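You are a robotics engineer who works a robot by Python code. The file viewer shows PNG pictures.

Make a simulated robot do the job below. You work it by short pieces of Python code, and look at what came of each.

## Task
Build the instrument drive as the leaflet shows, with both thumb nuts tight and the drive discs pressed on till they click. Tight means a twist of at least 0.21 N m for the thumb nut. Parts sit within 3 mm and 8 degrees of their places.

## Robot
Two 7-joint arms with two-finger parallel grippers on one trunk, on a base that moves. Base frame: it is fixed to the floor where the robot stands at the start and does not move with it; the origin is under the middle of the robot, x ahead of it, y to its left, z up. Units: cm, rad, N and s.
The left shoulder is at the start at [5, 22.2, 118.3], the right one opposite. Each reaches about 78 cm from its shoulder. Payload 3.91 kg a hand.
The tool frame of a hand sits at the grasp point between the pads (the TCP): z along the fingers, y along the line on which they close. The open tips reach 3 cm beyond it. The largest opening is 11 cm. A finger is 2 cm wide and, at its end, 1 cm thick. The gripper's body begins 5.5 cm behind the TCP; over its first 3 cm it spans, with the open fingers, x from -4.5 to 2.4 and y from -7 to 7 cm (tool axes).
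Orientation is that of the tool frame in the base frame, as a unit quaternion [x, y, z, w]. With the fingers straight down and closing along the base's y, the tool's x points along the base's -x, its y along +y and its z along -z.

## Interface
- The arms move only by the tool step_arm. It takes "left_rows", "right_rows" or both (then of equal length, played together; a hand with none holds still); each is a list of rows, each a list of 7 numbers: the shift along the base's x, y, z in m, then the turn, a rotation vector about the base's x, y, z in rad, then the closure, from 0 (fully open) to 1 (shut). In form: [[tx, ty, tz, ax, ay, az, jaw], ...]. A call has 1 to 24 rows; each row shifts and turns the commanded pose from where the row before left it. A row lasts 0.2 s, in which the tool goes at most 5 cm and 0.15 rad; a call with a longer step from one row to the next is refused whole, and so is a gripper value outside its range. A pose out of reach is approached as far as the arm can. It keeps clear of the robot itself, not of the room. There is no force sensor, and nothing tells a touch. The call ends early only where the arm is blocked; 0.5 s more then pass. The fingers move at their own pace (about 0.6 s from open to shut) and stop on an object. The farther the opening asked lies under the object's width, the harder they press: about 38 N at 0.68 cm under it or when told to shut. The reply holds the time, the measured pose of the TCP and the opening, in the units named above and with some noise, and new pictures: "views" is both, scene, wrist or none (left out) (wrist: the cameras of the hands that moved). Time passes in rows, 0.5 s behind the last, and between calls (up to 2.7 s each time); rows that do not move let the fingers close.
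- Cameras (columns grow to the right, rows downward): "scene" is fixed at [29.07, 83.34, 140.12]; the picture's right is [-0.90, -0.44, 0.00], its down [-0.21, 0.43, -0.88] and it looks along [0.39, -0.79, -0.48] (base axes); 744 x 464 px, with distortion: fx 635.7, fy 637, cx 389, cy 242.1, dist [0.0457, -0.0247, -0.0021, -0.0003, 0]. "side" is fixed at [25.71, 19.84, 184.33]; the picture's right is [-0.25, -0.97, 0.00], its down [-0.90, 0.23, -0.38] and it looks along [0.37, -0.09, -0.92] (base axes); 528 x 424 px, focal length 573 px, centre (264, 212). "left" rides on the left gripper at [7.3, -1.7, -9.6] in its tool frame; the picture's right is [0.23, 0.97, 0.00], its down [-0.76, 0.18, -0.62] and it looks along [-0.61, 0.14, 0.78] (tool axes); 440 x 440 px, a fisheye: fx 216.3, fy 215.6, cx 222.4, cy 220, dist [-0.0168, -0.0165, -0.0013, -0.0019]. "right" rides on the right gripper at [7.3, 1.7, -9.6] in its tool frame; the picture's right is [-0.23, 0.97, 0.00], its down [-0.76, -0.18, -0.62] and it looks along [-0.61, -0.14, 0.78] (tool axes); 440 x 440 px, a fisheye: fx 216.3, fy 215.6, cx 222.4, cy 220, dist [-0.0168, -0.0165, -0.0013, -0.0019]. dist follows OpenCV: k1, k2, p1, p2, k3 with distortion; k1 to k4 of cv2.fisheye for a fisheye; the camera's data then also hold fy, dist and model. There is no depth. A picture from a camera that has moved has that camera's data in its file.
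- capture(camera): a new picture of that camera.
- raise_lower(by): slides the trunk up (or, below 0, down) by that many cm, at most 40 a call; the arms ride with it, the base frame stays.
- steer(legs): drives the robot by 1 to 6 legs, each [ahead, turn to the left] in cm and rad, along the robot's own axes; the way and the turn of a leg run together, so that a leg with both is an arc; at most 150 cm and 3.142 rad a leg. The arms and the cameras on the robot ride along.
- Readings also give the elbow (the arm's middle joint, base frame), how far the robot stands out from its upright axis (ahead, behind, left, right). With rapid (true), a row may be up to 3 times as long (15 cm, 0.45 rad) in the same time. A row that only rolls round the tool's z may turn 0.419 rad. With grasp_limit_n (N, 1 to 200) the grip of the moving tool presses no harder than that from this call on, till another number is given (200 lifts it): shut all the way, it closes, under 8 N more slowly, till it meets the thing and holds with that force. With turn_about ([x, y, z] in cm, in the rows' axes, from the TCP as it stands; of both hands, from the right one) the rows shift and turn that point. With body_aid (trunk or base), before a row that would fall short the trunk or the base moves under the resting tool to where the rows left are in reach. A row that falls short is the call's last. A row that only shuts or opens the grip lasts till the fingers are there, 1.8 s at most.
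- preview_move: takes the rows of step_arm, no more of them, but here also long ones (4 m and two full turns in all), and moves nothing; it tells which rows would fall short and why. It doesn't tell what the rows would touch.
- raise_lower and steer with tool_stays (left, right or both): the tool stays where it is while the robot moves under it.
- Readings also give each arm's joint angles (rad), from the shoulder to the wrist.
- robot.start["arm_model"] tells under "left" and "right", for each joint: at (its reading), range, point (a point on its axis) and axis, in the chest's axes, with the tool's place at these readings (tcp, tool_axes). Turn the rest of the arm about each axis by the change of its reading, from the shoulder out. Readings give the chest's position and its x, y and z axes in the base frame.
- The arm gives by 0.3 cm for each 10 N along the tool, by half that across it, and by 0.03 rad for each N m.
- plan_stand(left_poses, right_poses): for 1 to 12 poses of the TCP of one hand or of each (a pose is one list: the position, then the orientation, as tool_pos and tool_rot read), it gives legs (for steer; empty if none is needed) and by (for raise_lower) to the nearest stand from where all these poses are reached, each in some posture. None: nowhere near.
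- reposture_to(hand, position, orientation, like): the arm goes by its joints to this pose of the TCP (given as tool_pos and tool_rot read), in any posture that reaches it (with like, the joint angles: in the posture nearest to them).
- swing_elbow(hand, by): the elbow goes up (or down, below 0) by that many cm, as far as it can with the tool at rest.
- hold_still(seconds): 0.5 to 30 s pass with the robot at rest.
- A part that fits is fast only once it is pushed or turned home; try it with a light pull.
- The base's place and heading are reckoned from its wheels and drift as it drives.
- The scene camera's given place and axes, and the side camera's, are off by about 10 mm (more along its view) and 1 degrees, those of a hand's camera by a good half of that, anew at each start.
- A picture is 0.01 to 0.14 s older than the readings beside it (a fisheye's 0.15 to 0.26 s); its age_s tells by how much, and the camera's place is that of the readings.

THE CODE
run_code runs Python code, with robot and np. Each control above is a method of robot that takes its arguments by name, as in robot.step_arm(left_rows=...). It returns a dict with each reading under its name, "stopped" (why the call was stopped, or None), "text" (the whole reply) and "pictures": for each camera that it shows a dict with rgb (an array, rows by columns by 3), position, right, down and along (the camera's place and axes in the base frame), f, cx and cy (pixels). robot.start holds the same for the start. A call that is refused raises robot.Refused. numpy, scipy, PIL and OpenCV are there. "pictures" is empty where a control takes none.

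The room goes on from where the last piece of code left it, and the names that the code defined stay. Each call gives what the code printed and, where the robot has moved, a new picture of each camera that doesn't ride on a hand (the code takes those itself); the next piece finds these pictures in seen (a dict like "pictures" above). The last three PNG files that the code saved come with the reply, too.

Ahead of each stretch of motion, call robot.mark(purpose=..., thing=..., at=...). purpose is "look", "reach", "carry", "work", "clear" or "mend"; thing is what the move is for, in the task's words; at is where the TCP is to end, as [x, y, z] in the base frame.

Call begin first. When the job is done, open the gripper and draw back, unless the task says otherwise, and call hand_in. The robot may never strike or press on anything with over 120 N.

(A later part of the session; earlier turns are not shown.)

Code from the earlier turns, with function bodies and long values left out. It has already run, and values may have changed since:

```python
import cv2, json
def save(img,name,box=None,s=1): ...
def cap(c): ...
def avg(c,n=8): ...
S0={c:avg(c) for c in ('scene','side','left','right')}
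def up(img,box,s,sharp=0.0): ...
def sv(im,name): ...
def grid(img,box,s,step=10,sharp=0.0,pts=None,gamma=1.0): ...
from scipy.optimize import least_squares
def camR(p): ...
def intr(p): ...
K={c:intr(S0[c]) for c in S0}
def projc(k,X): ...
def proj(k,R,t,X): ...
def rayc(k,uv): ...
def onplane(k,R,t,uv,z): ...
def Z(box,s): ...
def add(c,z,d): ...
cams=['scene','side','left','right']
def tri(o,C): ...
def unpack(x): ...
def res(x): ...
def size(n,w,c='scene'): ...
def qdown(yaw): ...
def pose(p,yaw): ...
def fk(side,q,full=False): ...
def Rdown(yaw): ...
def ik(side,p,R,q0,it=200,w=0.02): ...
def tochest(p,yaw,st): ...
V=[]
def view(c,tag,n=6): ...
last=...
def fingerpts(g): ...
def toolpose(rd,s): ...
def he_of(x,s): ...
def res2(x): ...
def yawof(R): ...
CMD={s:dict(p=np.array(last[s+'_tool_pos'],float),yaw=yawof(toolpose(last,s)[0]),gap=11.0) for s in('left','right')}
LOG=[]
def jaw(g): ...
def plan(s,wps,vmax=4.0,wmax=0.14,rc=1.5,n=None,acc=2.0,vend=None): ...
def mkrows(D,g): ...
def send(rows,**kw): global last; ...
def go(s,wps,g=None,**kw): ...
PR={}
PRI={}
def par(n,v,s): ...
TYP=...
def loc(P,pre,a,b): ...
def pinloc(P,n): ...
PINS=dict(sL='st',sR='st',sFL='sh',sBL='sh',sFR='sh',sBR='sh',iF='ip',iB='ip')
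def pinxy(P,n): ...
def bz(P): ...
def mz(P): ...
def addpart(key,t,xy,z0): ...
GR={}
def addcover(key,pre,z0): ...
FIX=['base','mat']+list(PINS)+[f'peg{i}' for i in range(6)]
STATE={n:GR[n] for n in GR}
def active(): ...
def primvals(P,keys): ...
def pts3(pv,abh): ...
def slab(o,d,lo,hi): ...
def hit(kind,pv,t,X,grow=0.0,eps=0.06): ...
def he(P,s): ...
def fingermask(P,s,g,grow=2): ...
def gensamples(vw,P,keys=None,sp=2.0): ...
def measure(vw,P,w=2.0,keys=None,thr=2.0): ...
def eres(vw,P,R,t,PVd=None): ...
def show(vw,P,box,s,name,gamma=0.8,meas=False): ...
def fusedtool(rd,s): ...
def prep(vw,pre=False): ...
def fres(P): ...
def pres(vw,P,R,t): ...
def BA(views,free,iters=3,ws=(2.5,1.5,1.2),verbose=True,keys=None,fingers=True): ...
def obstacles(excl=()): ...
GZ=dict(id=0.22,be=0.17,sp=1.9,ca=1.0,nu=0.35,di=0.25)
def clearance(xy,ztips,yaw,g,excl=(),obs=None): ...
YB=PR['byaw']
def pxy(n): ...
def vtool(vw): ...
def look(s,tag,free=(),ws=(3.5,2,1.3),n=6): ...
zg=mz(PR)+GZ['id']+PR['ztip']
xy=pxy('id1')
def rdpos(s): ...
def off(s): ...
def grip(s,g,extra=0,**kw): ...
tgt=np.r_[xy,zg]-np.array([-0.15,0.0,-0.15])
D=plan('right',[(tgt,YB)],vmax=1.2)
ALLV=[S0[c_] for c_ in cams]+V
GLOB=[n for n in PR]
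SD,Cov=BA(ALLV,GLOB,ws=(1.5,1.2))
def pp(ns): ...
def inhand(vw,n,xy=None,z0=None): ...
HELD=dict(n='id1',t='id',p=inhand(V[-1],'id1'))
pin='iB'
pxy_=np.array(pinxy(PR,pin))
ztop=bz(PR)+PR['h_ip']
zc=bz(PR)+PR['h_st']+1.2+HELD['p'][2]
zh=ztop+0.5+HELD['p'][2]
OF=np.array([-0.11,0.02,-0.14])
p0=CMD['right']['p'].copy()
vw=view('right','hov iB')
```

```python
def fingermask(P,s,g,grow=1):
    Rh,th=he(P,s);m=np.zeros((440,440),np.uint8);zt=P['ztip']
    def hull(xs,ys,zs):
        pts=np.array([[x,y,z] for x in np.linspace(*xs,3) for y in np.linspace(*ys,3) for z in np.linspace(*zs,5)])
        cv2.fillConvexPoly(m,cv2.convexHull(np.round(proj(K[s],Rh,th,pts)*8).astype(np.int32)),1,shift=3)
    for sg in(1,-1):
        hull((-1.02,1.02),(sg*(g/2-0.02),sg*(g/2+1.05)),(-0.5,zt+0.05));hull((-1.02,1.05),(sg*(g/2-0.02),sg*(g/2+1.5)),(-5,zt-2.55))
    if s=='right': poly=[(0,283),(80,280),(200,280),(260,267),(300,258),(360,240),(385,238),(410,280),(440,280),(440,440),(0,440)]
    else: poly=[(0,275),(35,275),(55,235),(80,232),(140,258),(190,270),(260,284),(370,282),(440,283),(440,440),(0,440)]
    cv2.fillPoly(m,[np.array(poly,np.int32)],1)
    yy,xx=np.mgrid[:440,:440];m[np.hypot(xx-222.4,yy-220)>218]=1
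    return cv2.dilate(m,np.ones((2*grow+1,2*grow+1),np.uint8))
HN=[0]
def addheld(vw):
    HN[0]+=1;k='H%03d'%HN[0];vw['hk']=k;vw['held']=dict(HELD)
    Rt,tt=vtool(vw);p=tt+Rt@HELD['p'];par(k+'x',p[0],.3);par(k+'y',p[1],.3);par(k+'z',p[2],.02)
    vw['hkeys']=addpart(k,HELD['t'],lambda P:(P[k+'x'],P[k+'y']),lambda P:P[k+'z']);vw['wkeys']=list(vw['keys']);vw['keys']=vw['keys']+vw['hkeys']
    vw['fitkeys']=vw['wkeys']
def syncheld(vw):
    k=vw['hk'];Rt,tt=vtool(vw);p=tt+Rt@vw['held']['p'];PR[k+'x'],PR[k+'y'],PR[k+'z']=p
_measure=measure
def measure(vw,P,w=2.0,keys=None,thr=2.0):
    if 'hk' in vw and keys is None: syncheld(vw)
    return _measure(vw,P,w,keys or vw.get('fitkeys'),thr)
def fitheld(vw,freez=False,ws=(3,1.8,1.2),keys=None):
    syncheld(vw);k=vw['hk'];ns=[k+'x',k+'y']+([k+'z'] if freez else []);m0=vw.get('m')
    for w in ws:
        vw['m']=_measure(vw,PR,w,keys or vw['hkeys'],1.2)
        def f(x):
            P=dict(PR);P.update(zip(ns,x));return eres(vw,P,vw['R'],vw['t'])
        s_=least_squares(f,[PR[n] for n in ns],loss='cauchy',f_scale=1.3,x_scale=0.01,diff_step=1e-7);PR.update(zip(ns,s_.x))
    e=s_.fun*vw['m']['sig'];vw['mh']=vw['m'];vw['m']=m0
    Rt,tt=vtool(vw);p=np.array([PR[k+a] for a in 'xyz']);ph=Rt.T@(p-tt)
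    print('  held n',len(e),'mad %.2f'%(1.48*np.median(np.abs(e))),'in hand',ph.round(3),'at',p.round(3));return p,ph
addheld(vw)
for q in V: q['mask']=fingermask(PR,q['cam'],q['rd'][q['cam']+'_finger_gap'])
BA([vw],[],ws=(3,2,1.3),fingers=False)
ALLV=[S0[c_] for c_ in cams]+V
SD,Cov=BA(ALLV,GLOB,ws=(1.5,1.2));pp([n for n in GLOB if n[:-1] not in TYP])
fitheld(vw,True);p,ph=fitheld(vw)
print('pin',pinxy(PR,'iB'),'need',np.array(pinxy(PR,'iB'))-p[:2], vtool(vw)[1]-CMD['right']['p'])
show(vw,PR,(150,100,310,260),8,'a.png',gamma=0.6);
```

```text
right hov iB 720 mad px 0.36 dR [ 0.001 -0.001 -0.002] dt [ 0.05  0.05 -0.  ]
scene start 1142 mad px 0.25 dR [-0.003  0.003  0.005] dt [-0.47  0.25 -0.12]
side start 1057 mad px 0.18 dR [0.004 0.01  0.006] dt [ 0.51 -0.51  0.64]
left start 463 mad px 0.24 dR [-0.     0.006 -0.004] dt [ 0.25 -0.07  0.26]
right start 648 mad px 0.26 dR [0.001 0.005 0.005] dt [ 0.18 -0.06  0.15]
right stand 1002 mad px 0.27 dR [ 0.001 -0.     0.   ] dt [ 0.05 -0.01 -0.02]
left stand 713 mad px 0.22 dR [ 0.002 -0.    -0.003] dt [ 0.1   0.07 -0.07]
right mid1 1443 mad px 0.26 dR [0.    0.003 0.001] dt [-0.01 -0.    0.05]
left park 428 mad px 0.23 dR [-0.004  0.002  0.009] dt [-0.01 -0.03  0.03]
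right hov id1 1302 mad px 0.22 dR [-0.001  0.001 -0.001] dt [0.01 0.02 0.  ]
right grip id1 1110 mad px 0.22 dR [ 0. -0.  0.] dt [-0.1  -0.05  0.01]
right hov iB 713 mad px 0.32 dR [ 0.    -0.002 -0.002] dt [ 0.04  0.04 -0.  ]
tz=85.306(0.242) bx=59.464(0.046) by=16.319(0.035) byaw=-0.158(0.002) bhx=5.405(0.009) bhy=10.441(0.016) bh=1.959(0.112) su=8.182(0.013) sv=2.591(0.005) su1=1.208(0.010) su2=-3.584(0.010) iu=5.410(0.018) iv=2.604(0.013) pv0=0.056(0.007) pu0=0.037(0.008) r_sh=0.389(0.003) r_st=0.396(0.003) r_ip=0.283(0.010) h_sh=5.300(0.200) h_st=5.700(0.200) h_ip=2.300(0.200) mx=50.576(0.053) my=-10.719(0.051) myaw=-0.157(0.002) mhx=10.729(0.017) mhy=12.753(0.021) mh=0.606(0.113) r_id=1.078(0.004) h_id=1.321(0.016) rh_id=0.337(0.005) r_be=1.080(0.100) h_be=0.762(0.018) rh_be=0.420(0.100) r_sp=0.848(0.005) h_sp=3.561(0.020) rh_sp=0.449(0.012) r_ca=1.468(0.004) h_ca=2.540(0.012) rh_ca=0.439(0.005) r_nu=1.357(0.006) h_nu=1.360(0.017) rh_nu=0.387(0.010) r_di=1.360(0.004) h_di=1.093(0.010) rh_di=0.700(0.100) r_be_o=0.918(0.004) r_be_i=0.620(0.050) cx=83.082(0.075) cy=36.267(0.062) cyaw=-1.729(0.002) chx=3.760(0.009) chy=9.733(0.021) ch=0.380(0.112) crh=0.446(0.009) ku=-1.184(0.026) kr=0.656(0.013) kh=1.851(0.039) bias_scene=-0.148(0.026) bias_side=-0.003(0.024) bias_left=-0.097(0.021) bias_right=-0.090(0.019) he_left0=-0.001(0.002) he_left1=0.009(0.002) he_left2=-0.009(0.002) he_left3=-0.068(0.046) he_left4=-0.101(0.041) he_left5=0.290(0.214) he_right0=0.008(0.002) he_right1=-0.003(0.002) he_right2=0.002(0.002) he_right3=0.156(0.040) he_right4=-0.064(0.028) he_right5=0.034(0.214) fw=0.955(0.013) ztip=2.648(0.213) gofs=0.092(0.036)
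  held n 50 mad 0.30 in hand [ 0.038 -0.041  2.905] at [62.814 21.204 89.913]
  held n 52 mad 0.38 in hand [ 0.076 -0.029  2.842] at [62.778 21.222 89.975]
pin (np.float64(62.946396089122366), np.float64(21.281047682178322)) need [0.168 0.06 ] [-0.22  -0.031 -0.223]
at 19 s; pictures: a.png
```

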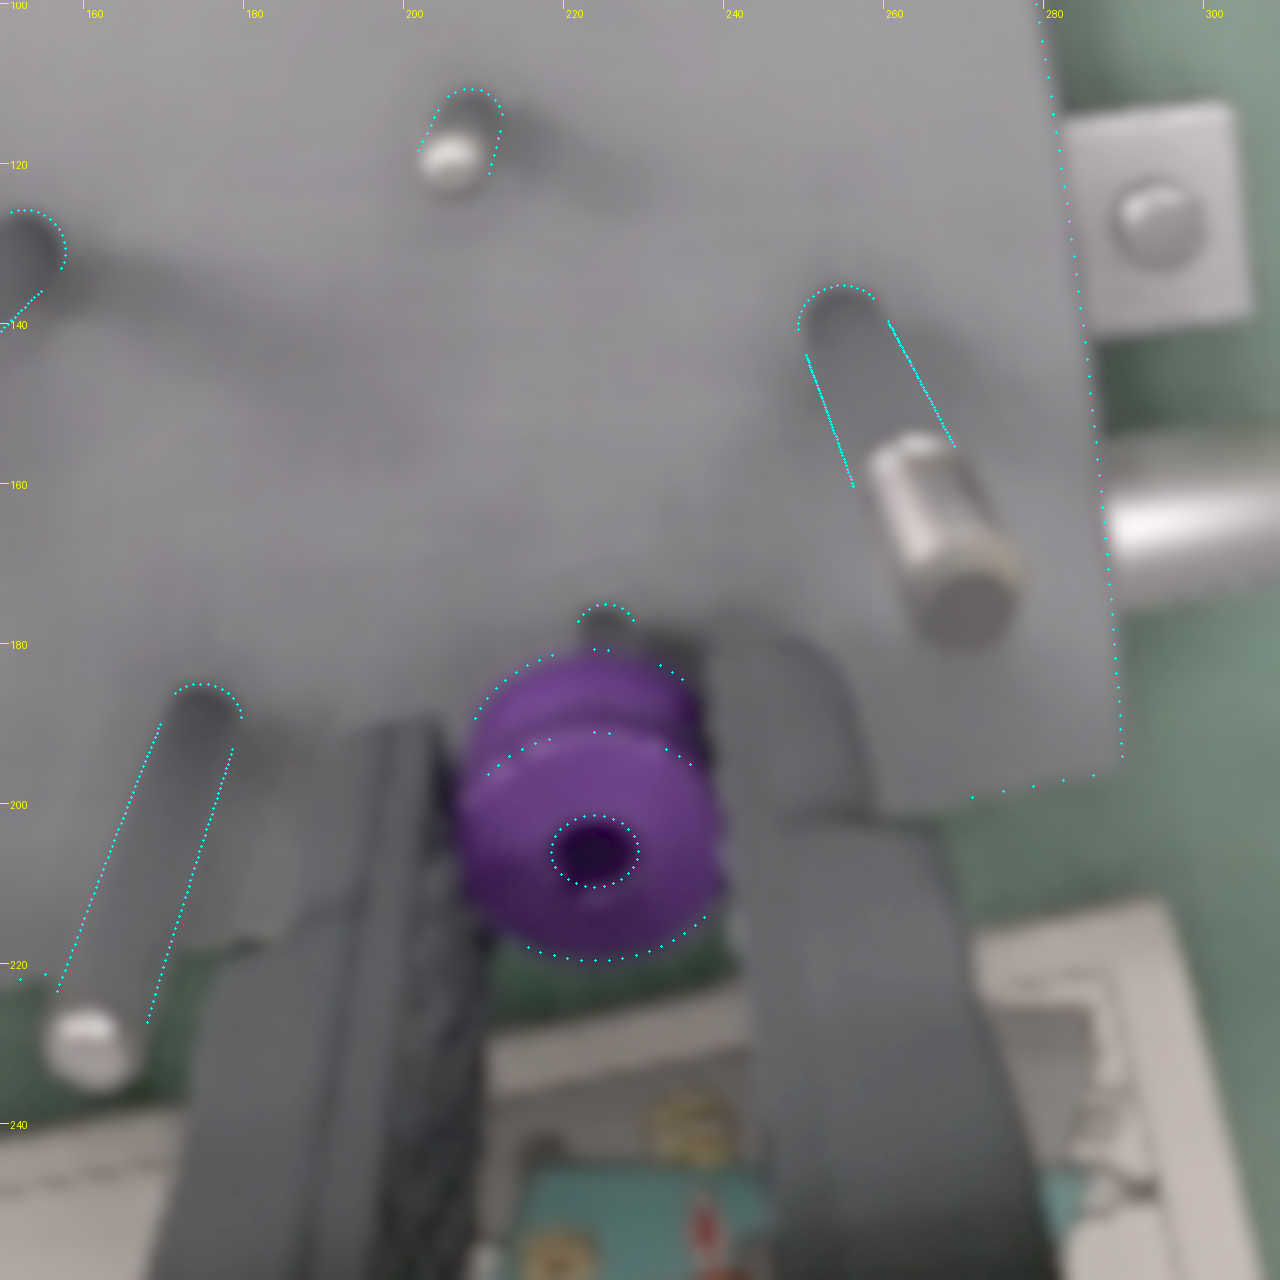

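```python
def axischk(vw,pin,uv):
    d=vw['R']@rayc(K[vw['cam']],uv)[0];c_=np.array(pinxy(PR,pin));s_=((c_-vw['t'][:2])@d[:2])/(d[:2]@d[:2]);p=vw['t']+s_*d
    return pin,(p[:2]-c_).round(3),round(p[2]-bz(PR),3)
print(axischk(vw,'sL',(270.4,175.8)),axischk(vw,'sBL',(160.8,231.3)),axischk(vw,'iF',(205.6,120.2)))
sv(grid(vw['f32'],(40,130,180,260),9,gamma=0.8),'a.png')
for n in('sL','sR','sBL','sBR','sFL','sFR','iF','iB'):
    print(n,[proj(K['scene'],S0['scene']['R'],S0['scene']['t'],[*pinxy(PR,n),bz(PR)+h])[0].round(1) for h in ((5.2,5.7) if n[0]=='s' else (2.2,2.4))])
sv(grid(S0['scene']['f32'],(360,250,445,350),12,step=5),'b.png')
```

```text
('sL', array([-0.001,  0.011]), np.float64(5.827)) ('sBL', array([0.021, 0.02 ]), np.float64(5.212)) ('iF', array([-0.019, -0.02 ]), np.float64(2.073))
sL [array([369.9, 314.8]), array([369.8, 311.6])]
sR [array([436.2, 260.4]), array([436.3, 257.5])]
sBL [array([384.8, 283.9]), array([384.8, 280.9])]
sBR [array([404.1, 268.8]), array([404.1, 265.8])]
sFL [array([416.3, 295.9]), array([416.3, 292.8])]
sFR [array([434.9, 279.9]), array([435. , 276.9])]
iF [array([398.7, 329.7]), array([398.7, 328.5])]
iB [array([367.1, 316.4]), array([367.1, 315.2])]
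at 19 s; pictures: a.png, b.png
```

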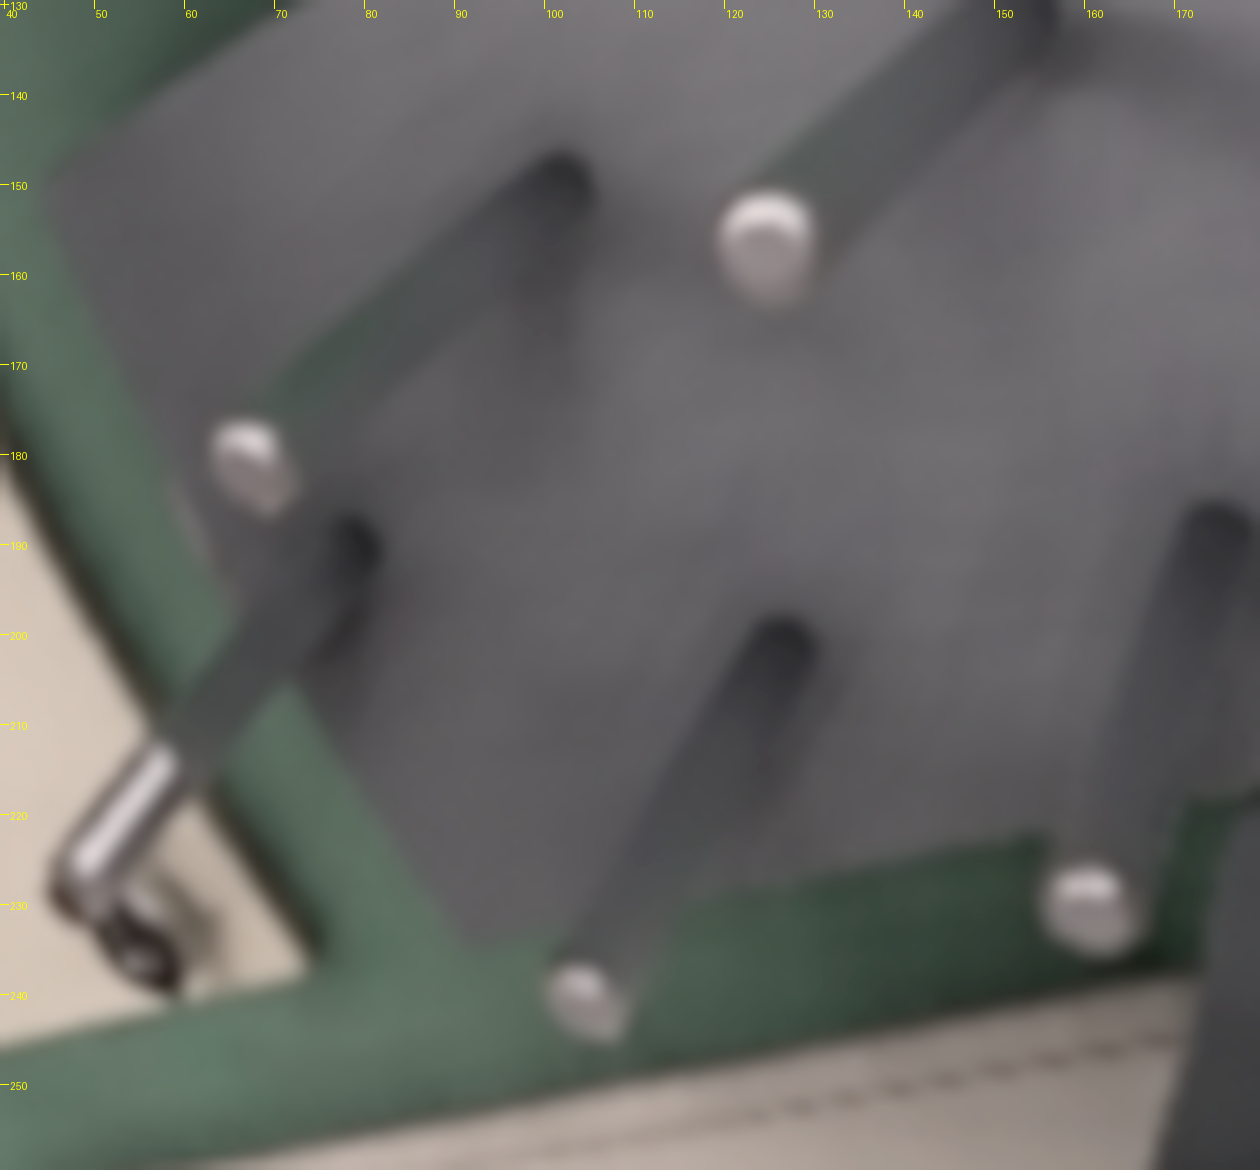

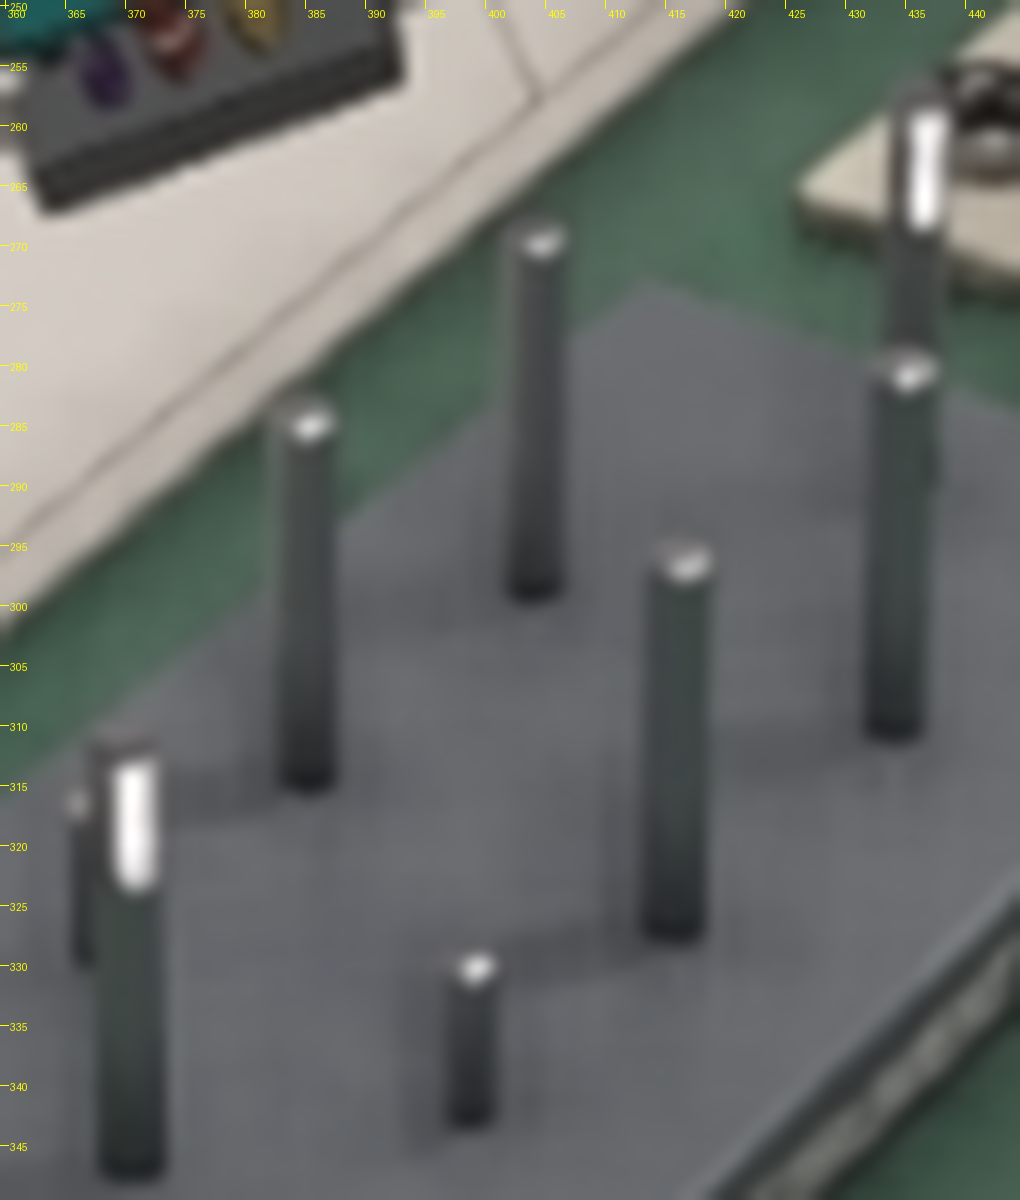

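```python
for n,v_ in dict(h_sh=5.28,h_st=5.8,h_ip=2.22).items(): par(n,v_,0.03)
HELD['p']=np.array([0.06,-0.033,2.87])
def lookheld(s,tag,pin,ws=(3,2,1.3),n=6):
    vw=view(s,tag,n);prep(vw);vw['cmd']=CMD[s]['p'].copy();vw['cyaw']=CMD[s]['yaw'];addheld(vw)
    BA([vw],[],ws=ws,fingers=False);Rt,tt=vtool(vw)
    print('  vision TCP',tt.round(3),'minus cmd',(tt-vw['cmd']).round(3),'tilt',Rt[:2,2].round(4))
    p,ph=fitheld(vw);need=np.array(pinxy(PR,pin))-p[:2]
    print('  need',need.round(3),'underside above base %.3f'%(p[2]-bz(PR)),'above pin top %.3f'%(p[2]-bz(PR)-PR['h_'+PINS[pin]]))
    return vw,p,ph,need
def rel(s,ds,g=None,**kw):
    return send({s:mkrows([np.r_[d,0] if len(d)==3 else d for d in ds],CMD[s]['gap'] if g is None else g)},**kw)
rel('right',[(0.15,0.065,-0.15),(0,0,-0.15)])
vw,p,ph,need=lookheld('right','hov2 iB','iB')
```

```text
t=20.1 right cmd [63.22 21.35 92.74] yaw -9.1 | read-cmd [-0.05  0.03 -0.1 ] yaw -8.9 tilt [ 0.004 -0.002] gap 2.1 q [1.443, -0.098, -1.634, 1.199, -1.676, 1.48, -1.958] chest [18.52, 24.06, 118.31]
right hov2 iB 721 mad px 0.31 dR [-0.001  0.    -0.001] dt [-0.05 -0.05 -0.06]
  vision TCP [63.125 21.332 92.579] minus cmd [-0.093 -0.013 -0.161] tilt [ 0.003 -0.003]
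  held n 49 mad 0.44 in hand [ 0.053 -0.034  2.87 ] at [63.077 21.298 89.709]
  need [-0.13  -0.017] underside above base 2.445 above pin top 0.225
at 20 s; pictures: scene, side
```

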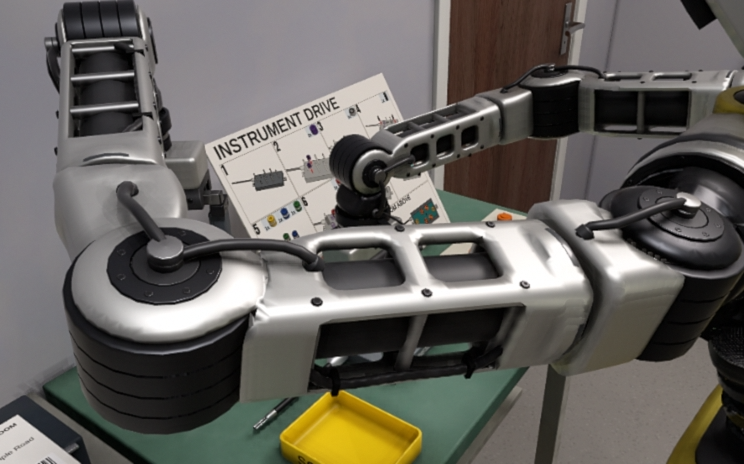

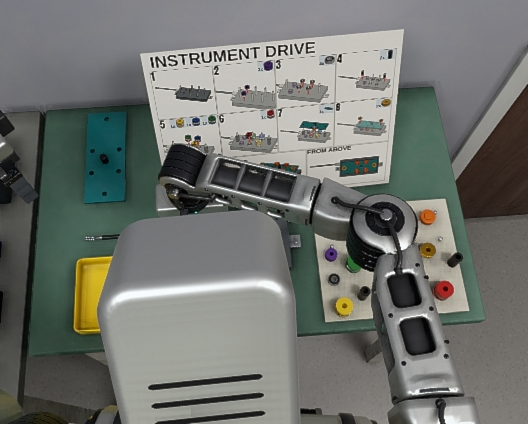

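```python
last=robot.hold_still(seconds=0.6);print(last['right_tool_pos'],last['right_joint angles'],last['time_s'])
vw,p,ph,need=lookheld('right','hov3 iB','iB')
for L in LOG:
    if L['s']=='right':
        rd=L['rd'];pf,Rf=fk('right',rd['right_joint angles']);Rc=np.array(rd['chest axes']).T
        print((Rc@pf+rd['chest position']-L['cmd']).round(2),(np.array(rd['right_tool_pos'])-L['cmd']).round(2),rd['chest axes'][0],(Rc@Rf)[:2,2].round(4))
```

```text
[63.16, 21.37, 92.63] [1.443, -0.098, -1.634, 1.201, -1.676, 1.48, -1.958] 20.7
right hov3 iB 730 mad px 0.30 dR [ 0.001 -0.002 -0.   ] dt [-0.06 -0.03 -0.1 ]
  vision TCP [63.097 21.336 92.528] minus cmd [-0.122 -0.01  -0.212] tilt [ 0.003 -0.003]
  held n 52 mad 0.38 in hand [ 0.051 -0.038  2.87 ] at [63.05  21.298 89.658]
  need [-0.103 -0.017] underside above base 2.394 above pin top 0.174
[-0.05  0.   -0.06] [-0.07 -0.   -0.15] [0.9612, -0.2758, 0.0] [-0.004  0.   ]
[-0.12  0.01 -0.09] [-0.19 -0.   -0.16] [0.9612, -0.2758, 0.0] [ 0.004 -0.003]
[-0.07  0.04 -0.03] [-0.    0.06 -0.15] [0.9612, -0.2758, 0.0] [ 0.003 -0.003]
[-0.12  0.03 -0.2 ] [-0.26 -0.07 -0.22] [0.9612, -0.2758, 0.0] [ 0.003 -0.002]
[-0.04  0.03 -0.18] [-0.05  0.03 -0.1 ] [0.9612, -0.2758, 0.0] [ 0.003 -0.004]
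at 21 s; pictures: scene, side
```

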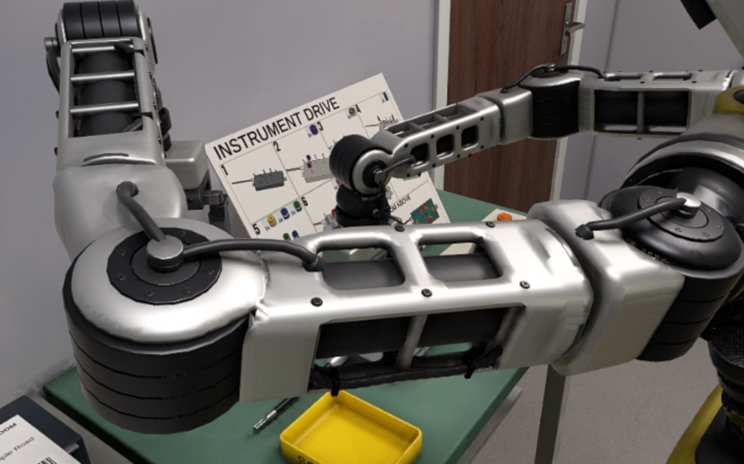

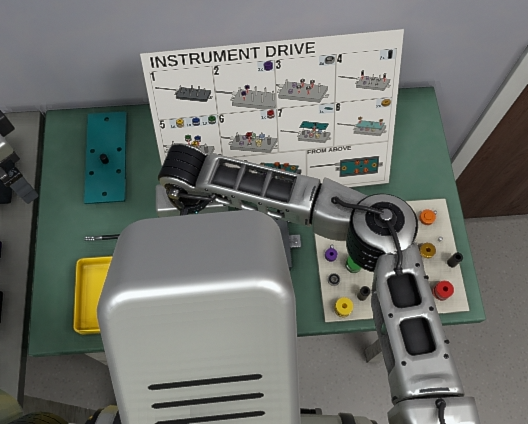

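```python
rel('right',[(-0.11,-0.017,0),(0,0,-0.1),(0,0,-0.2),(0,0,-0.3),(0,0,-0.4),(0,0,0)])
vw,p,ph,need=lookheld('right','in iB','iB')
show(vw,PR,(150,100,310,260),6,'a.png',gamma=0.6);
```

```text
t=22.0 right cmd [63.11 21.33 91.74] yaw -9.1 | read-cmd [-0.13  0.02 -0.1 ] yaw -8.9 tilt [ 0.002 -0.004] gap 2.1 q [1.428, -0.098, -1.646, 1.197, -1.686, 1.466, -1.957] chest [18.53, 24.06, 118.31]
right in iB 742 mad px 0.30 dR [ 0.001 -0.002 -0.   ] dt [-0.02  0.01  0.23]
  vision TCP [62.959 21.364 91.872] minus cmd [-0.149  0.035  0.131] tilt [ 0.004 -0.003]
  held n 46 mad 0.26 in hand [ 0.064 -0.034  2.87 ] at [62.901 21.331 89.002]
  need [ 0.045 -0.05 ] underside above base 1.737 above pin top -0.483
at 22 s; pictures: scene, side, a.png
```

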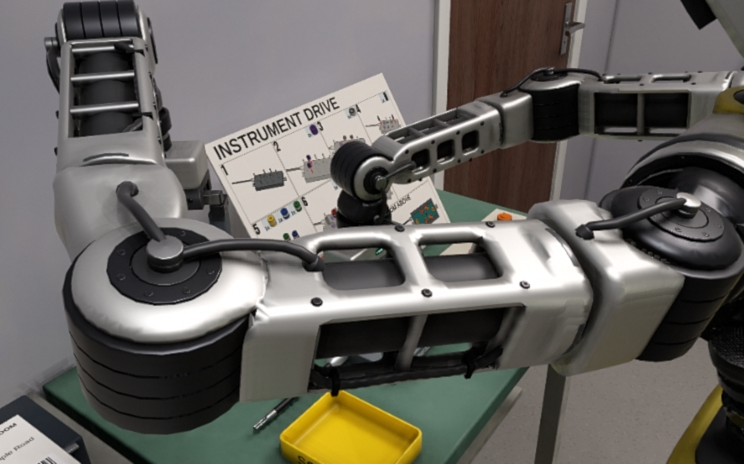

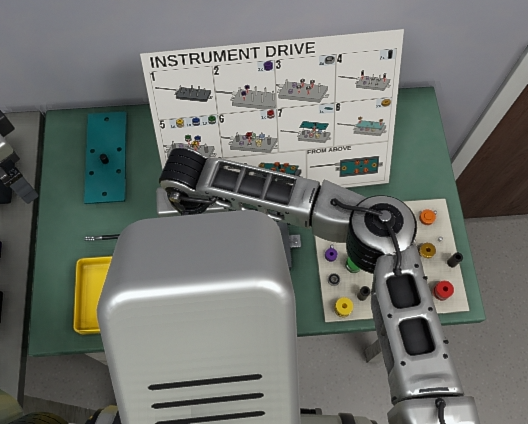

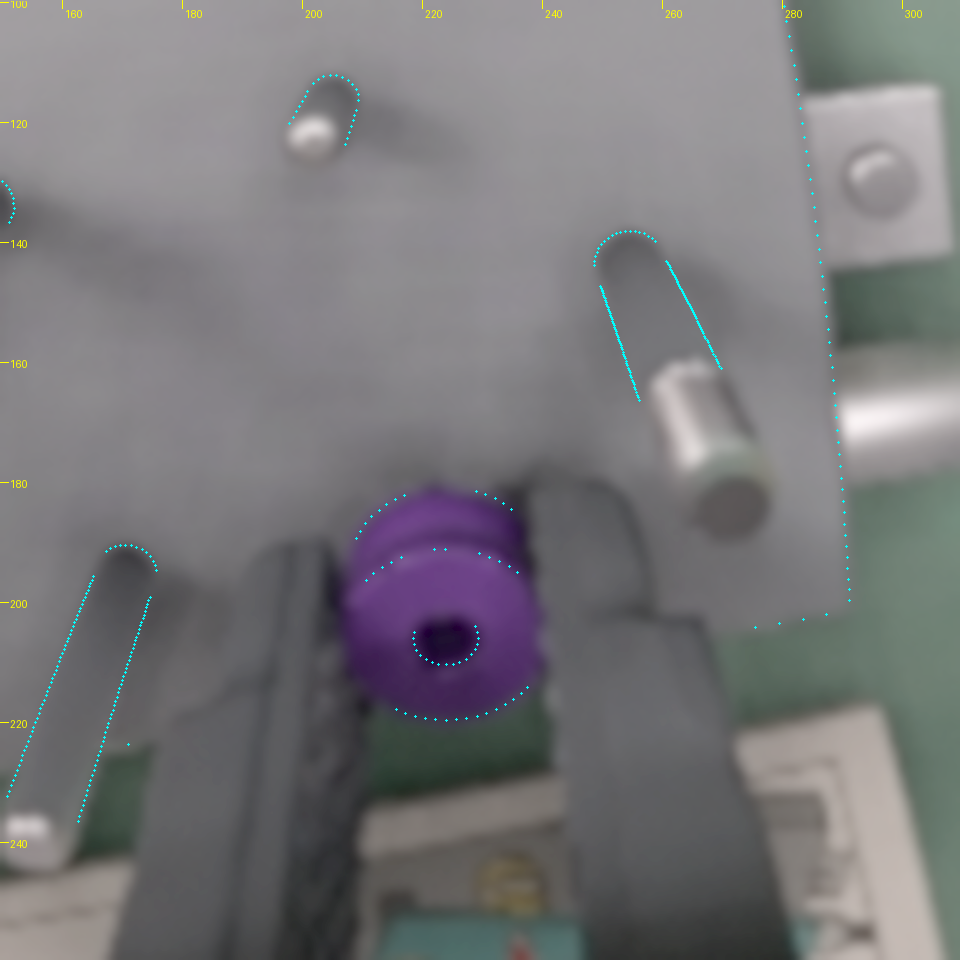

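```python
show(vw,PR,(20,40,440,290),3.5,'a.png',meas=True)
q=cap('right');print(q['age_s'],q['position'],[ (p_['tag'],p_['age_s']) for p_ in V[-4:]])
d=np.abs(cv2.GaussianBlur(q['rgb'].astype(np.float32),(0,0),1.5)-cv2.GaussianBlur(vw['f32'],(0,0),1.5)).mean(2);print(d.mean(),d.max())
print(axischk(vw,'sL',(271.2,184.2)),axischk(vw,'iF',(201.5,122.5)))
for q in V[-4:]:
    m=q['m'];e=eres(q,PR,q['R'],q['t'])*m['sig'];print(q['tag'],{k:(int((m['k']==k).sum()),round(float(np.median(np.abs(e[m['k']==k]))),2)) for k in np.unique(m['k']).tolist()})
```

```text
0.187 [ 56.07  24.07 101.28] [('hov iB', 0.168), ('hov2 iB', 0.185), ('hov3 iB', 0.186), ('in iB', 0.187)]
5.2538567 14.886952
('sL', array([-0.   ,  0.007]), np.float64(5.844)) ('iF', array([-0.025, -0.023]), np.float64(2.068))
hov iB {'base': (169, 0.29), 'be1_o': (13, 0.25), 'be2_o': (15, 0.16), 'be3_o': (11, 0.09), 'cover': (43, 0.11), 'coversFR': (5, 0.08), 'coversR': (10, 0.21), 'd1': (4, 0.25), 'd2': (10, 0.27), 'd3': (28, 0.24), 'green': (5, 0.18), 'iB': (5, 0.18), 'iF': (10, 0.09), 'id2': (31, 0.31), 'id2_h': (8, 0.29), 'mat': (63, 0.08), 'sBL': (45, 0.18), 'sBR': (47, 0.16), 'sFL': (61, 0.1), 'sFR': (54, 0.2), 'sL': (26, 0.23), 'sR': (50, 0.23)}
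hov2 iB {'base': (169, 0.34), 'be1_o': (14, 0.24), 'be2_o': (15, 0.27), 'be3_o': (11, 0.12), 'cover': (43, 0.13), 'coversFR': (6, 0.09), 'coversR': (10, 0.27), 'd1': (2, 0.4), 'd2': (9, 0.26), 'd3': (30, 0.21), 'green': (4, 0.34), 'iB': (7, 0.12), 'iF': (9, 0.09), 'id2': (29, 0.3), 'id2_h': (8, 0.28), 'mat': (61, 0.08), 'sBL': (44, 0.17), 'sBR': (56, 0.23), 'sFL': (63, 0.08), 'sFR': (54, 0.18), 'sL': (34, 0.35), 'sR': (43, 0.21)}
hov3 iB {'base': (167, 0.3), 'be1_o': (14, 0.2), 'be2_o': (15, 0.17), 'be3_o': (11, 0.07), 'cover': (43, 0.14), 'coversFR': (6, 0.09), 'coversR': (10, 0.29), 'd1': (2, 0.45), 'd2': (9, 0.19), 'd3': (30, 0.22), 'green': (4, 0.23), 'iB': (6, 0.16), 'iF': (9, 0.09), 'id2': (31, 0.25), 'id2_h': (8, 0.39), 'mat': (61, 0.08), 'sBL': (50, 0.31), 'sBR': (54, 0.21), 'sFL': (63, 0.07), 'sFR': (53, 0.14), 'sL': (35, 0.38), 'sR': (49, 0.37)}
in iB {'base': (170, 0.35), 'be1_o': (13, 0.26), 'be2_o': (15, 0.17), 'be3_o': (11, 0.07), 'cover': (42, 0.15), 'coversFR': (6, 0.16), 'coversR': (10, 0.18), 'd1': (2, 0.27), 'd2': (6, 0.26), 'd3': (28, 0.14), 'green': (2, 0.08), 'iF': (13, 0.26), 'id2': (30, 0.2), 'id2_h': (7, 0.3), 'mat': (60, 0.07), 'sBL': (57, 0.27), 'sBR': (54, 0.23), 'sFL': (69, 0.09), 'sFR': (59, 0.16), 'sL': (39, 0.18), 'sR': (49, 0.22)}
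at 22 s; pictures: a.png
```

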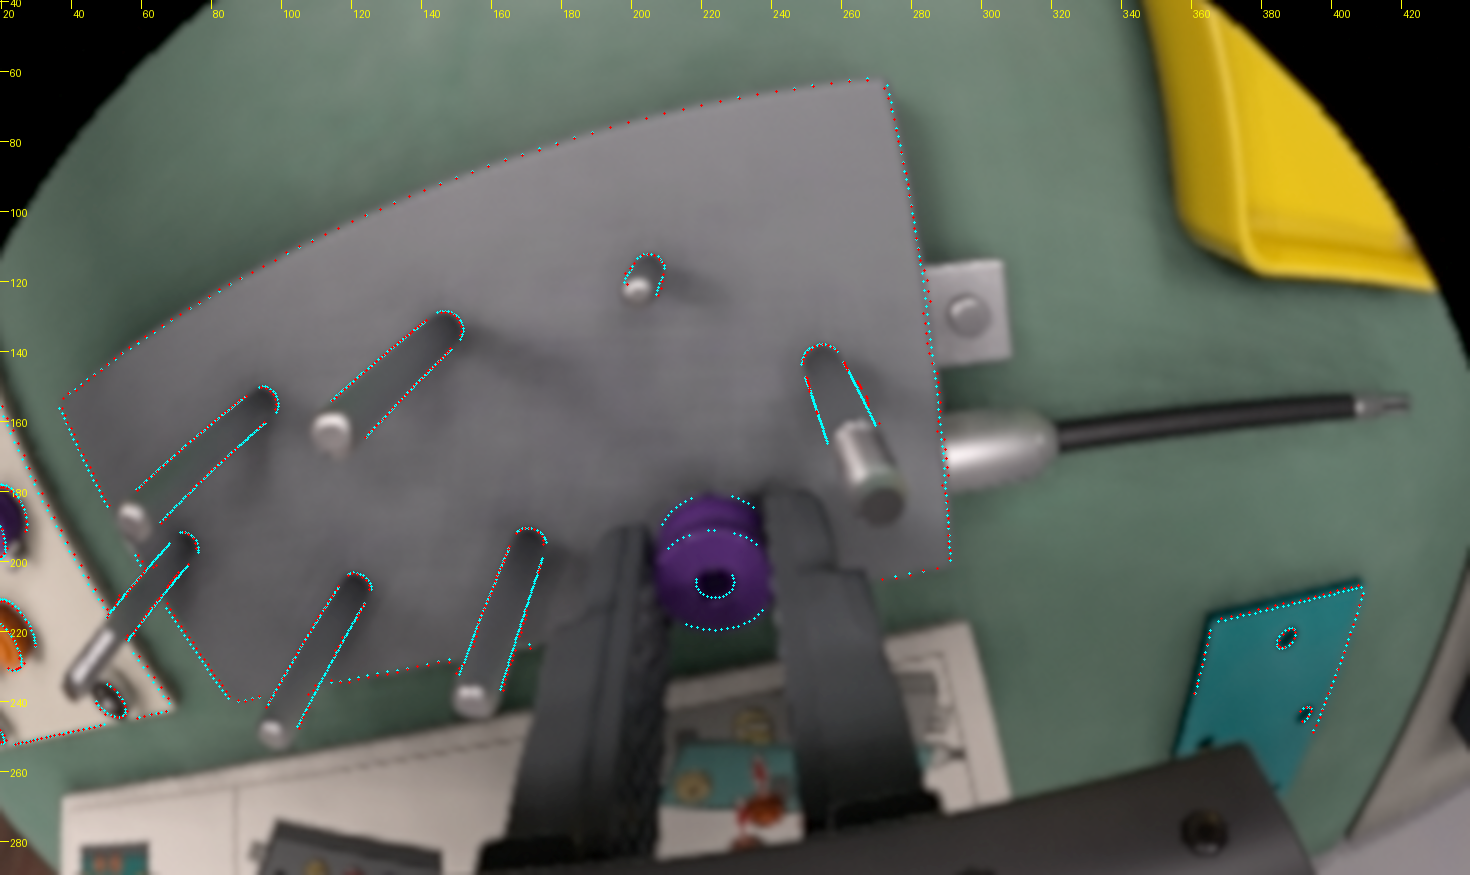

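```python
vw,p,ph,need=lookheld('right','in2 iB','iB')
last=robot.hold_still(seconds=0.5);print(last['right_tool_pos'],last['right_joint angles'],last['time_s'])
vw,p,ph,need=lookheld('right','in3 iB','iB')
```

```text
right in2 iB 741 mad px 0.32 dR [ 0.001 -0.002 -0.   ] dt [-0.02  0.01  0.23]
  vision TCP [62.96  21.362 91.871] minus cmd [-0.148  0.033  0.13 ] tilt [ 0.004 -0.003]
  held n 45 mad 0.26 in hand [ 0.064 -0.032  2.87 ] at [62.902 21.331 89.001]
  need [ 0.045 -0.05 ] underside above base 1.736 above pin top -0.484
[62.97, 21.37, 91.66] [1.429, -0.098, -1.644, 1.199, -1.686, 1.466, -1.957] 22.5
right in3 iB 748 mad px 0.34 dR [ 0.001 -0.002 -0.   ] dt [ 0.   -0.03 -0.02]
  vision TCP [62.97  21.341 91.638] minus cmd [-0.138  0.012 -0.103] tilt [ 0.003 -0.003]
  held n 46 mad 0.30 in hand [ 0.059 -0.029  2.87 ] at [62.917 21.313 88.768]
  need [ 0.03  -0.032] underside above base 1.503 above pin top -0.717
at 23 s; pictures: scene, side
```

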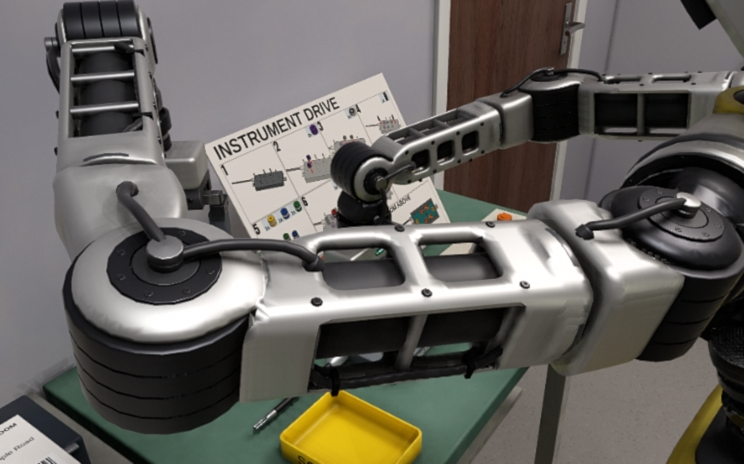

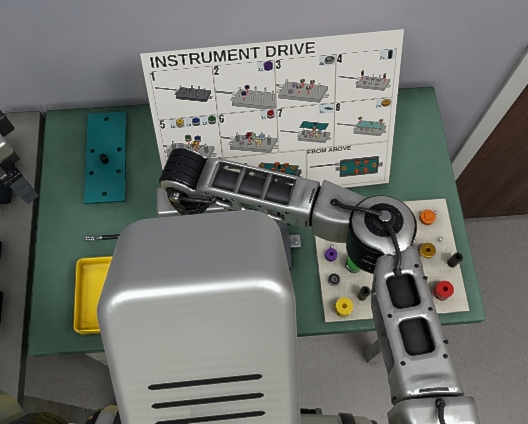

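```python
def settle(t=0.5):
    global last
    last=robot.hold_still(seconds=t)
# drop the views that were taken while the hand still moved
V[:]=[q for q in V if q['tag'] not in('in iB','in2 iB','hov2 iB')]
def placed(n,pin,z0):
    k='P'+n;par(k+'dx',0,.04);par(k+'dy',0,.04)
    STATE[n]=addpart(k,TYP[n],lambda P:(pinxy(P,pin)[0]+P[k+'dx'],pinxy(P,pin)[1]+P[k+'dy']),z0)
robot.mark(purpose="carry",thing="purple idler pulley down its pin",at=[62.95,21.3,90.13])
rel('right',[(0.02,-0.02,-0.4),(0,0,-0.6),(0,0,-0.35),(0,0,-0.15)]);settle()
vw,p,ph,need=lookheld('right','seat iB','iB')
show(vw,PR,(150,100,310,260),6,'a.png',gamma=0.6);
```

```text
t=23.5 right cmd [63.13 21.31 90.24] yaw -9.1 | read-cmd [-0.25 -0.08  0.04] yaw -8.9 tilt [ 0.004 -0.002] gap 2.1 q [1.405, -0.101, -1.662, 1.183, -1.7, 1.442, -1.963] chest [18.52, 24.06, 118.31]
right seat iB 832 mad px 0.38 dR [ 0.001 -0.001  0.   ] dt [ 0.09  0.08 -0.04]
  vision TCP [62.92  21.279 90.224] minus cmd [-0.208 -0.029 -0.017] tilt [ 0.004 -0.002]
  held n 38 mad 0.19 in hand [ 0.047 -0.048  2.87 ] at [62.879 21.235 87.354]
  need [0.068 0.046] underside above base 0.089 above pin top -2.131
at 24 s; pictures: scene, side, a.png
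```

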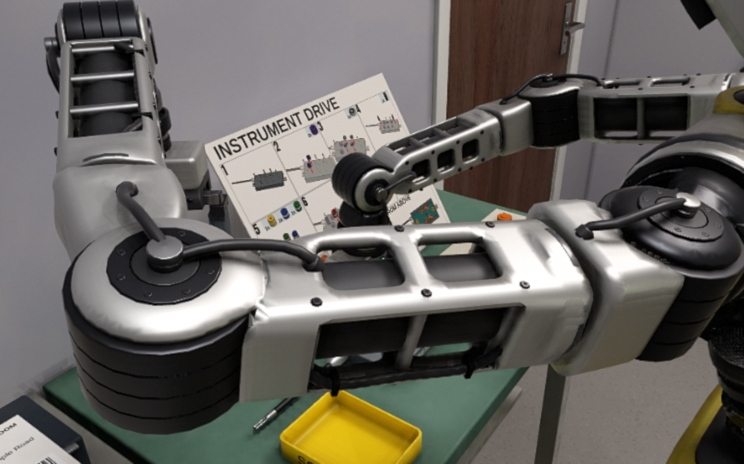

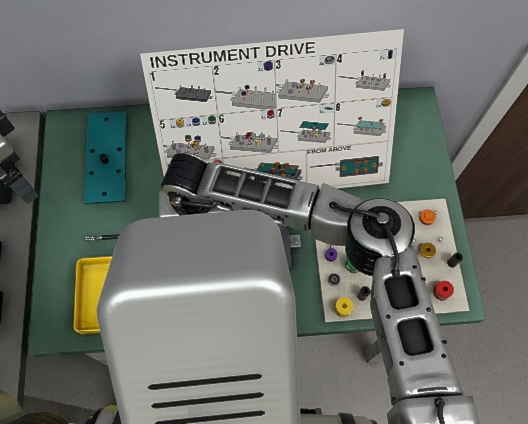

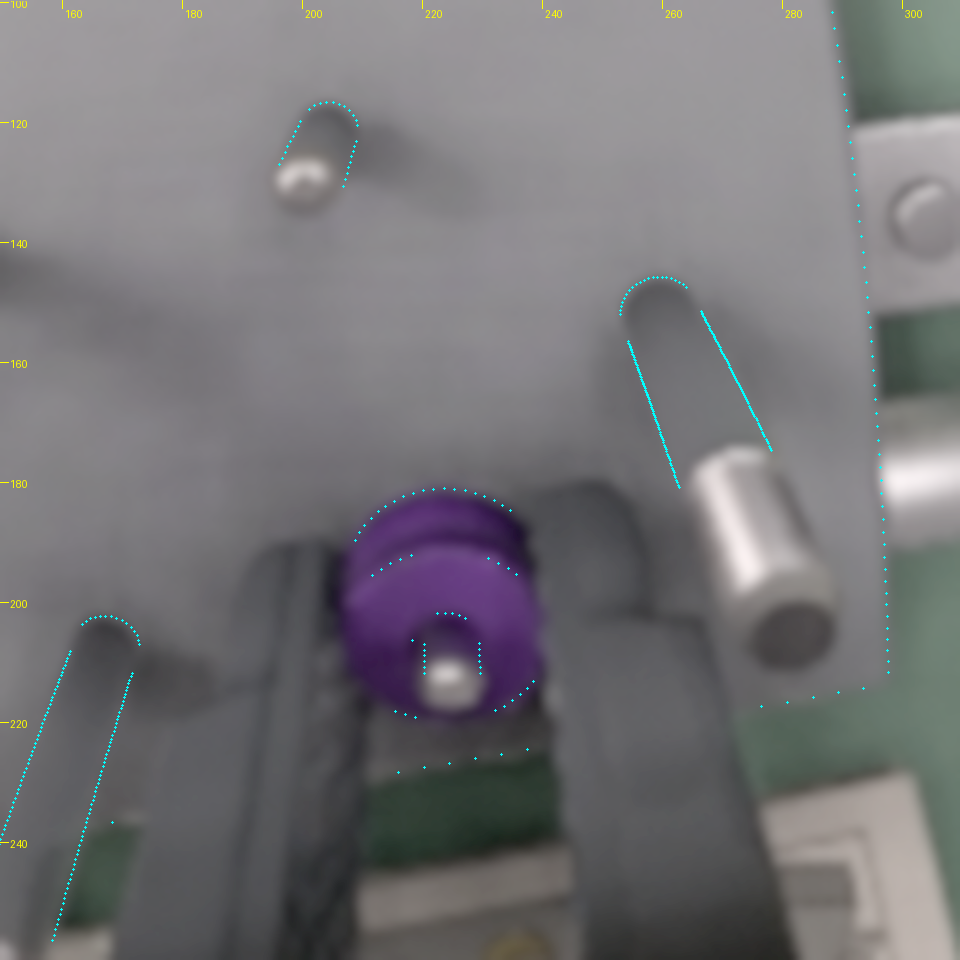

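```python
def pathcheck(s,D,g,excl=(),held=None):
    Q=np.r_[CMD[s]['p']+OFF[s],CMD[s]['yaw']]+np.vstack([np.zeros(4),np.cumsum(D,0)])
    T=np.arange(0,len(Q)-1+1e-9,0.1);Qi=np.array([np.interp(T,np.arange(len(Q)),Q[:,j]) for j in range(4)]).T
    Qi=np.vstack([Qi,np.repeat(Qi[-1:],20,0)]);Qs=Qi.copy()
    for i in range(1,len(Qs)): Qs[i]=Qs[i-1]+(Qi[i]-Qs[i-1])*0.2   # 0.1 s lag
    ob=obstacles(excl);best=(9,None,None)
    for q in np.vstack([Qi[::2],Qs[::2]]):
        c_,k=clearance(q[:2],q[2]-PR['ztip']-0.3,q[3],g,obs=ob)
        if c_<best[0]: best=(round(c_,2),k,q.round(1))
        if held is not None:
            for k,pv in ob:
                if pv[6]+0.3>q[2]-held['p'][2]:
                    c_=np.linalg.norm(pv[:2]-q[:2])-pv[3]-PR['r_'+held['t']]
                    if c_<best[0]: best=(round(c_,2),k+'(held)',q.round(1))
    return best
OFF={'right':np.array([-0.12,0.0,-0.14]),'left':np.array([-0.06,-0.02,-0.13])}
def zclear(): return bz(PR)+PR['h_st']+1.3
def fetch(n,yaw,gopen=None,release=None,gclose=None,run=True,s='right',hover=0):
    t=TYP[n];xy=pxy(n);w=2*PR['r_'+t];gopen=gopen or w+0.95;zg=mz(PR)+GZ[t]+PR['ztip']
    p0=CMD[s]['p'].copy();zc=zclear()+PR['ztip']-OFF[s][2];tg=np.r_[xy,zg+hover]-OFF[s]
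    zlow=max(zg+3.5,mz(PR)+PR['h_sp']+PR['ztip']+1.5) if any(k in STATE and STATE[k] is GR[k] for k in('sp1','sp2','red','blue','green','yellow')) else zg+4
    wps=[((p0[0],p0[1],max(zc,p0[2]+2.0)),CMD[s]['yaw']),((tg[0],tg[1],max(zc-1.0,zlow)),yaw),(tg,yaw)]
    D=plan(s,wps,rc=2.5,vmax=3.8,acc=2.5);gr=release or CMD[s]['gap']
    # opening changes only once the tips are above the pins
    zz=p0[2]+np.cumsum(D[:,2]);up_=int(np.argmax(zz>zc-1.0))+1;gs=[gr if i<=up_ else gopen for i in range(len(D))]
    print('rows',len(D),'exit',pathcheck(s,D[:up_+2],gr,excl=EXCL),'entry',pathcheck(s,D,gopen,excl=[n]+FIX[2:10]+[k for m in STATE for k in STATE[m] if k[0]=='P']))
    if not run: return D
    if release:
        robot.mark(purpose="clear",thing=NAME[HELD['t']],at=[float(p0[0]),float(p0[1]),float(zc)]);grip(s,release)
    robot.mark(purpose="reach",thing=NAME[t] if t!='ca' else n+' capstan',at=[float(xy[0]),float(xy[1]),float(zg)])
    rows=mkrows(D,gs)
    if not hover: rows+=[[0,0,0,0,0,0,jaw(gopen)],[0,0,0,0,0,0,jaw(gclose or w-0.55)]]
    return send({s:rows})
NAME=dict(id='purple idler pulley',be='bearing',sp='black spacer',ca='capstan',nu='thumb nut',di='drive disc')
def gripped(n,s='right'):
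    global HELD
    settle();vw=view(s,'grip '+n);prep(vw);vw['cmd']=CMD[s]['p'].copy()
    vw['fitkeys']=[k for k in vw['keys'] if k not in GR[n]]
    BA([vw],[],ws=(3,2,1.3),fingers=False);Rt,tt=vtool(vw)
    HELD=dict(n=n,t=TYP[n],p=inhand(vw,n));del STATE[n];vw['keys']=active();addheld(vw)
    print('  vision TCP minus cmd',(tt-vw['cmd']).round(3),'tilt',Rt[:2,2].round(4),'map in hand',HELD['p'].round(3))
    p,ph=fitheld(vw);HELD['p']=ph;vw['held']=dict(HELD);return vw
placed('id1','iB',bz);EXCL=['Pid1','iB']
fetch('id2',np.radians(10),gopen=3.0,release=3.0)
vw=gripped('id2');show(vw,PR,(150,120,310,260),6,'a.png');
```

```text
rows 12 exit (np.float64(0.65), 'sBL', array([62.7, 20.6, 95.2, -0.1])) entry (np.float64(0.53), 'peg5', array([53.3, -0.7, 89.9,  0.2]))
t=24.5 right cmd [63.13 21.31 90.24] yaw -9.1 | read-cmd [-0.22 -0.17 -0.04] yaw -8.9 tilt [ 0.004 -0.002] gap 3.01 q [1.405, -0.098, -1.663, 1.189, -1.702, 1.44, -1.96] chest [18.52, 24.06, 118.31]
t=27.9 right cmd [53.38 -0.67 88.92] yaw 10.0 | read-cmd [-0.15 -0.02 -0.05] yaw 10.0 tilt [0. 0.] gap 2.05 q [1.374, 0.705, -1.681, 1.89, -1.792, 1.395, -2.381] chest [18.52, 24.06, 118.31]
right grip id2 1079 mad px 0.36 dR [ 0.001  0.001 -0.002] dt [-0.06 -0.08 -0.02]
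  vision TCP minus cmd [-0.212 -0.099 -0.083] tilt [-0.001  0.001] map in hand [-0.11   0.079  2.925]
  held n 53 mad 0.25 in hand [-0.133 -0.04   2.925] at [53.306 -0.787 85.912]
at 28 s; pictures: scene, side, a.png
```

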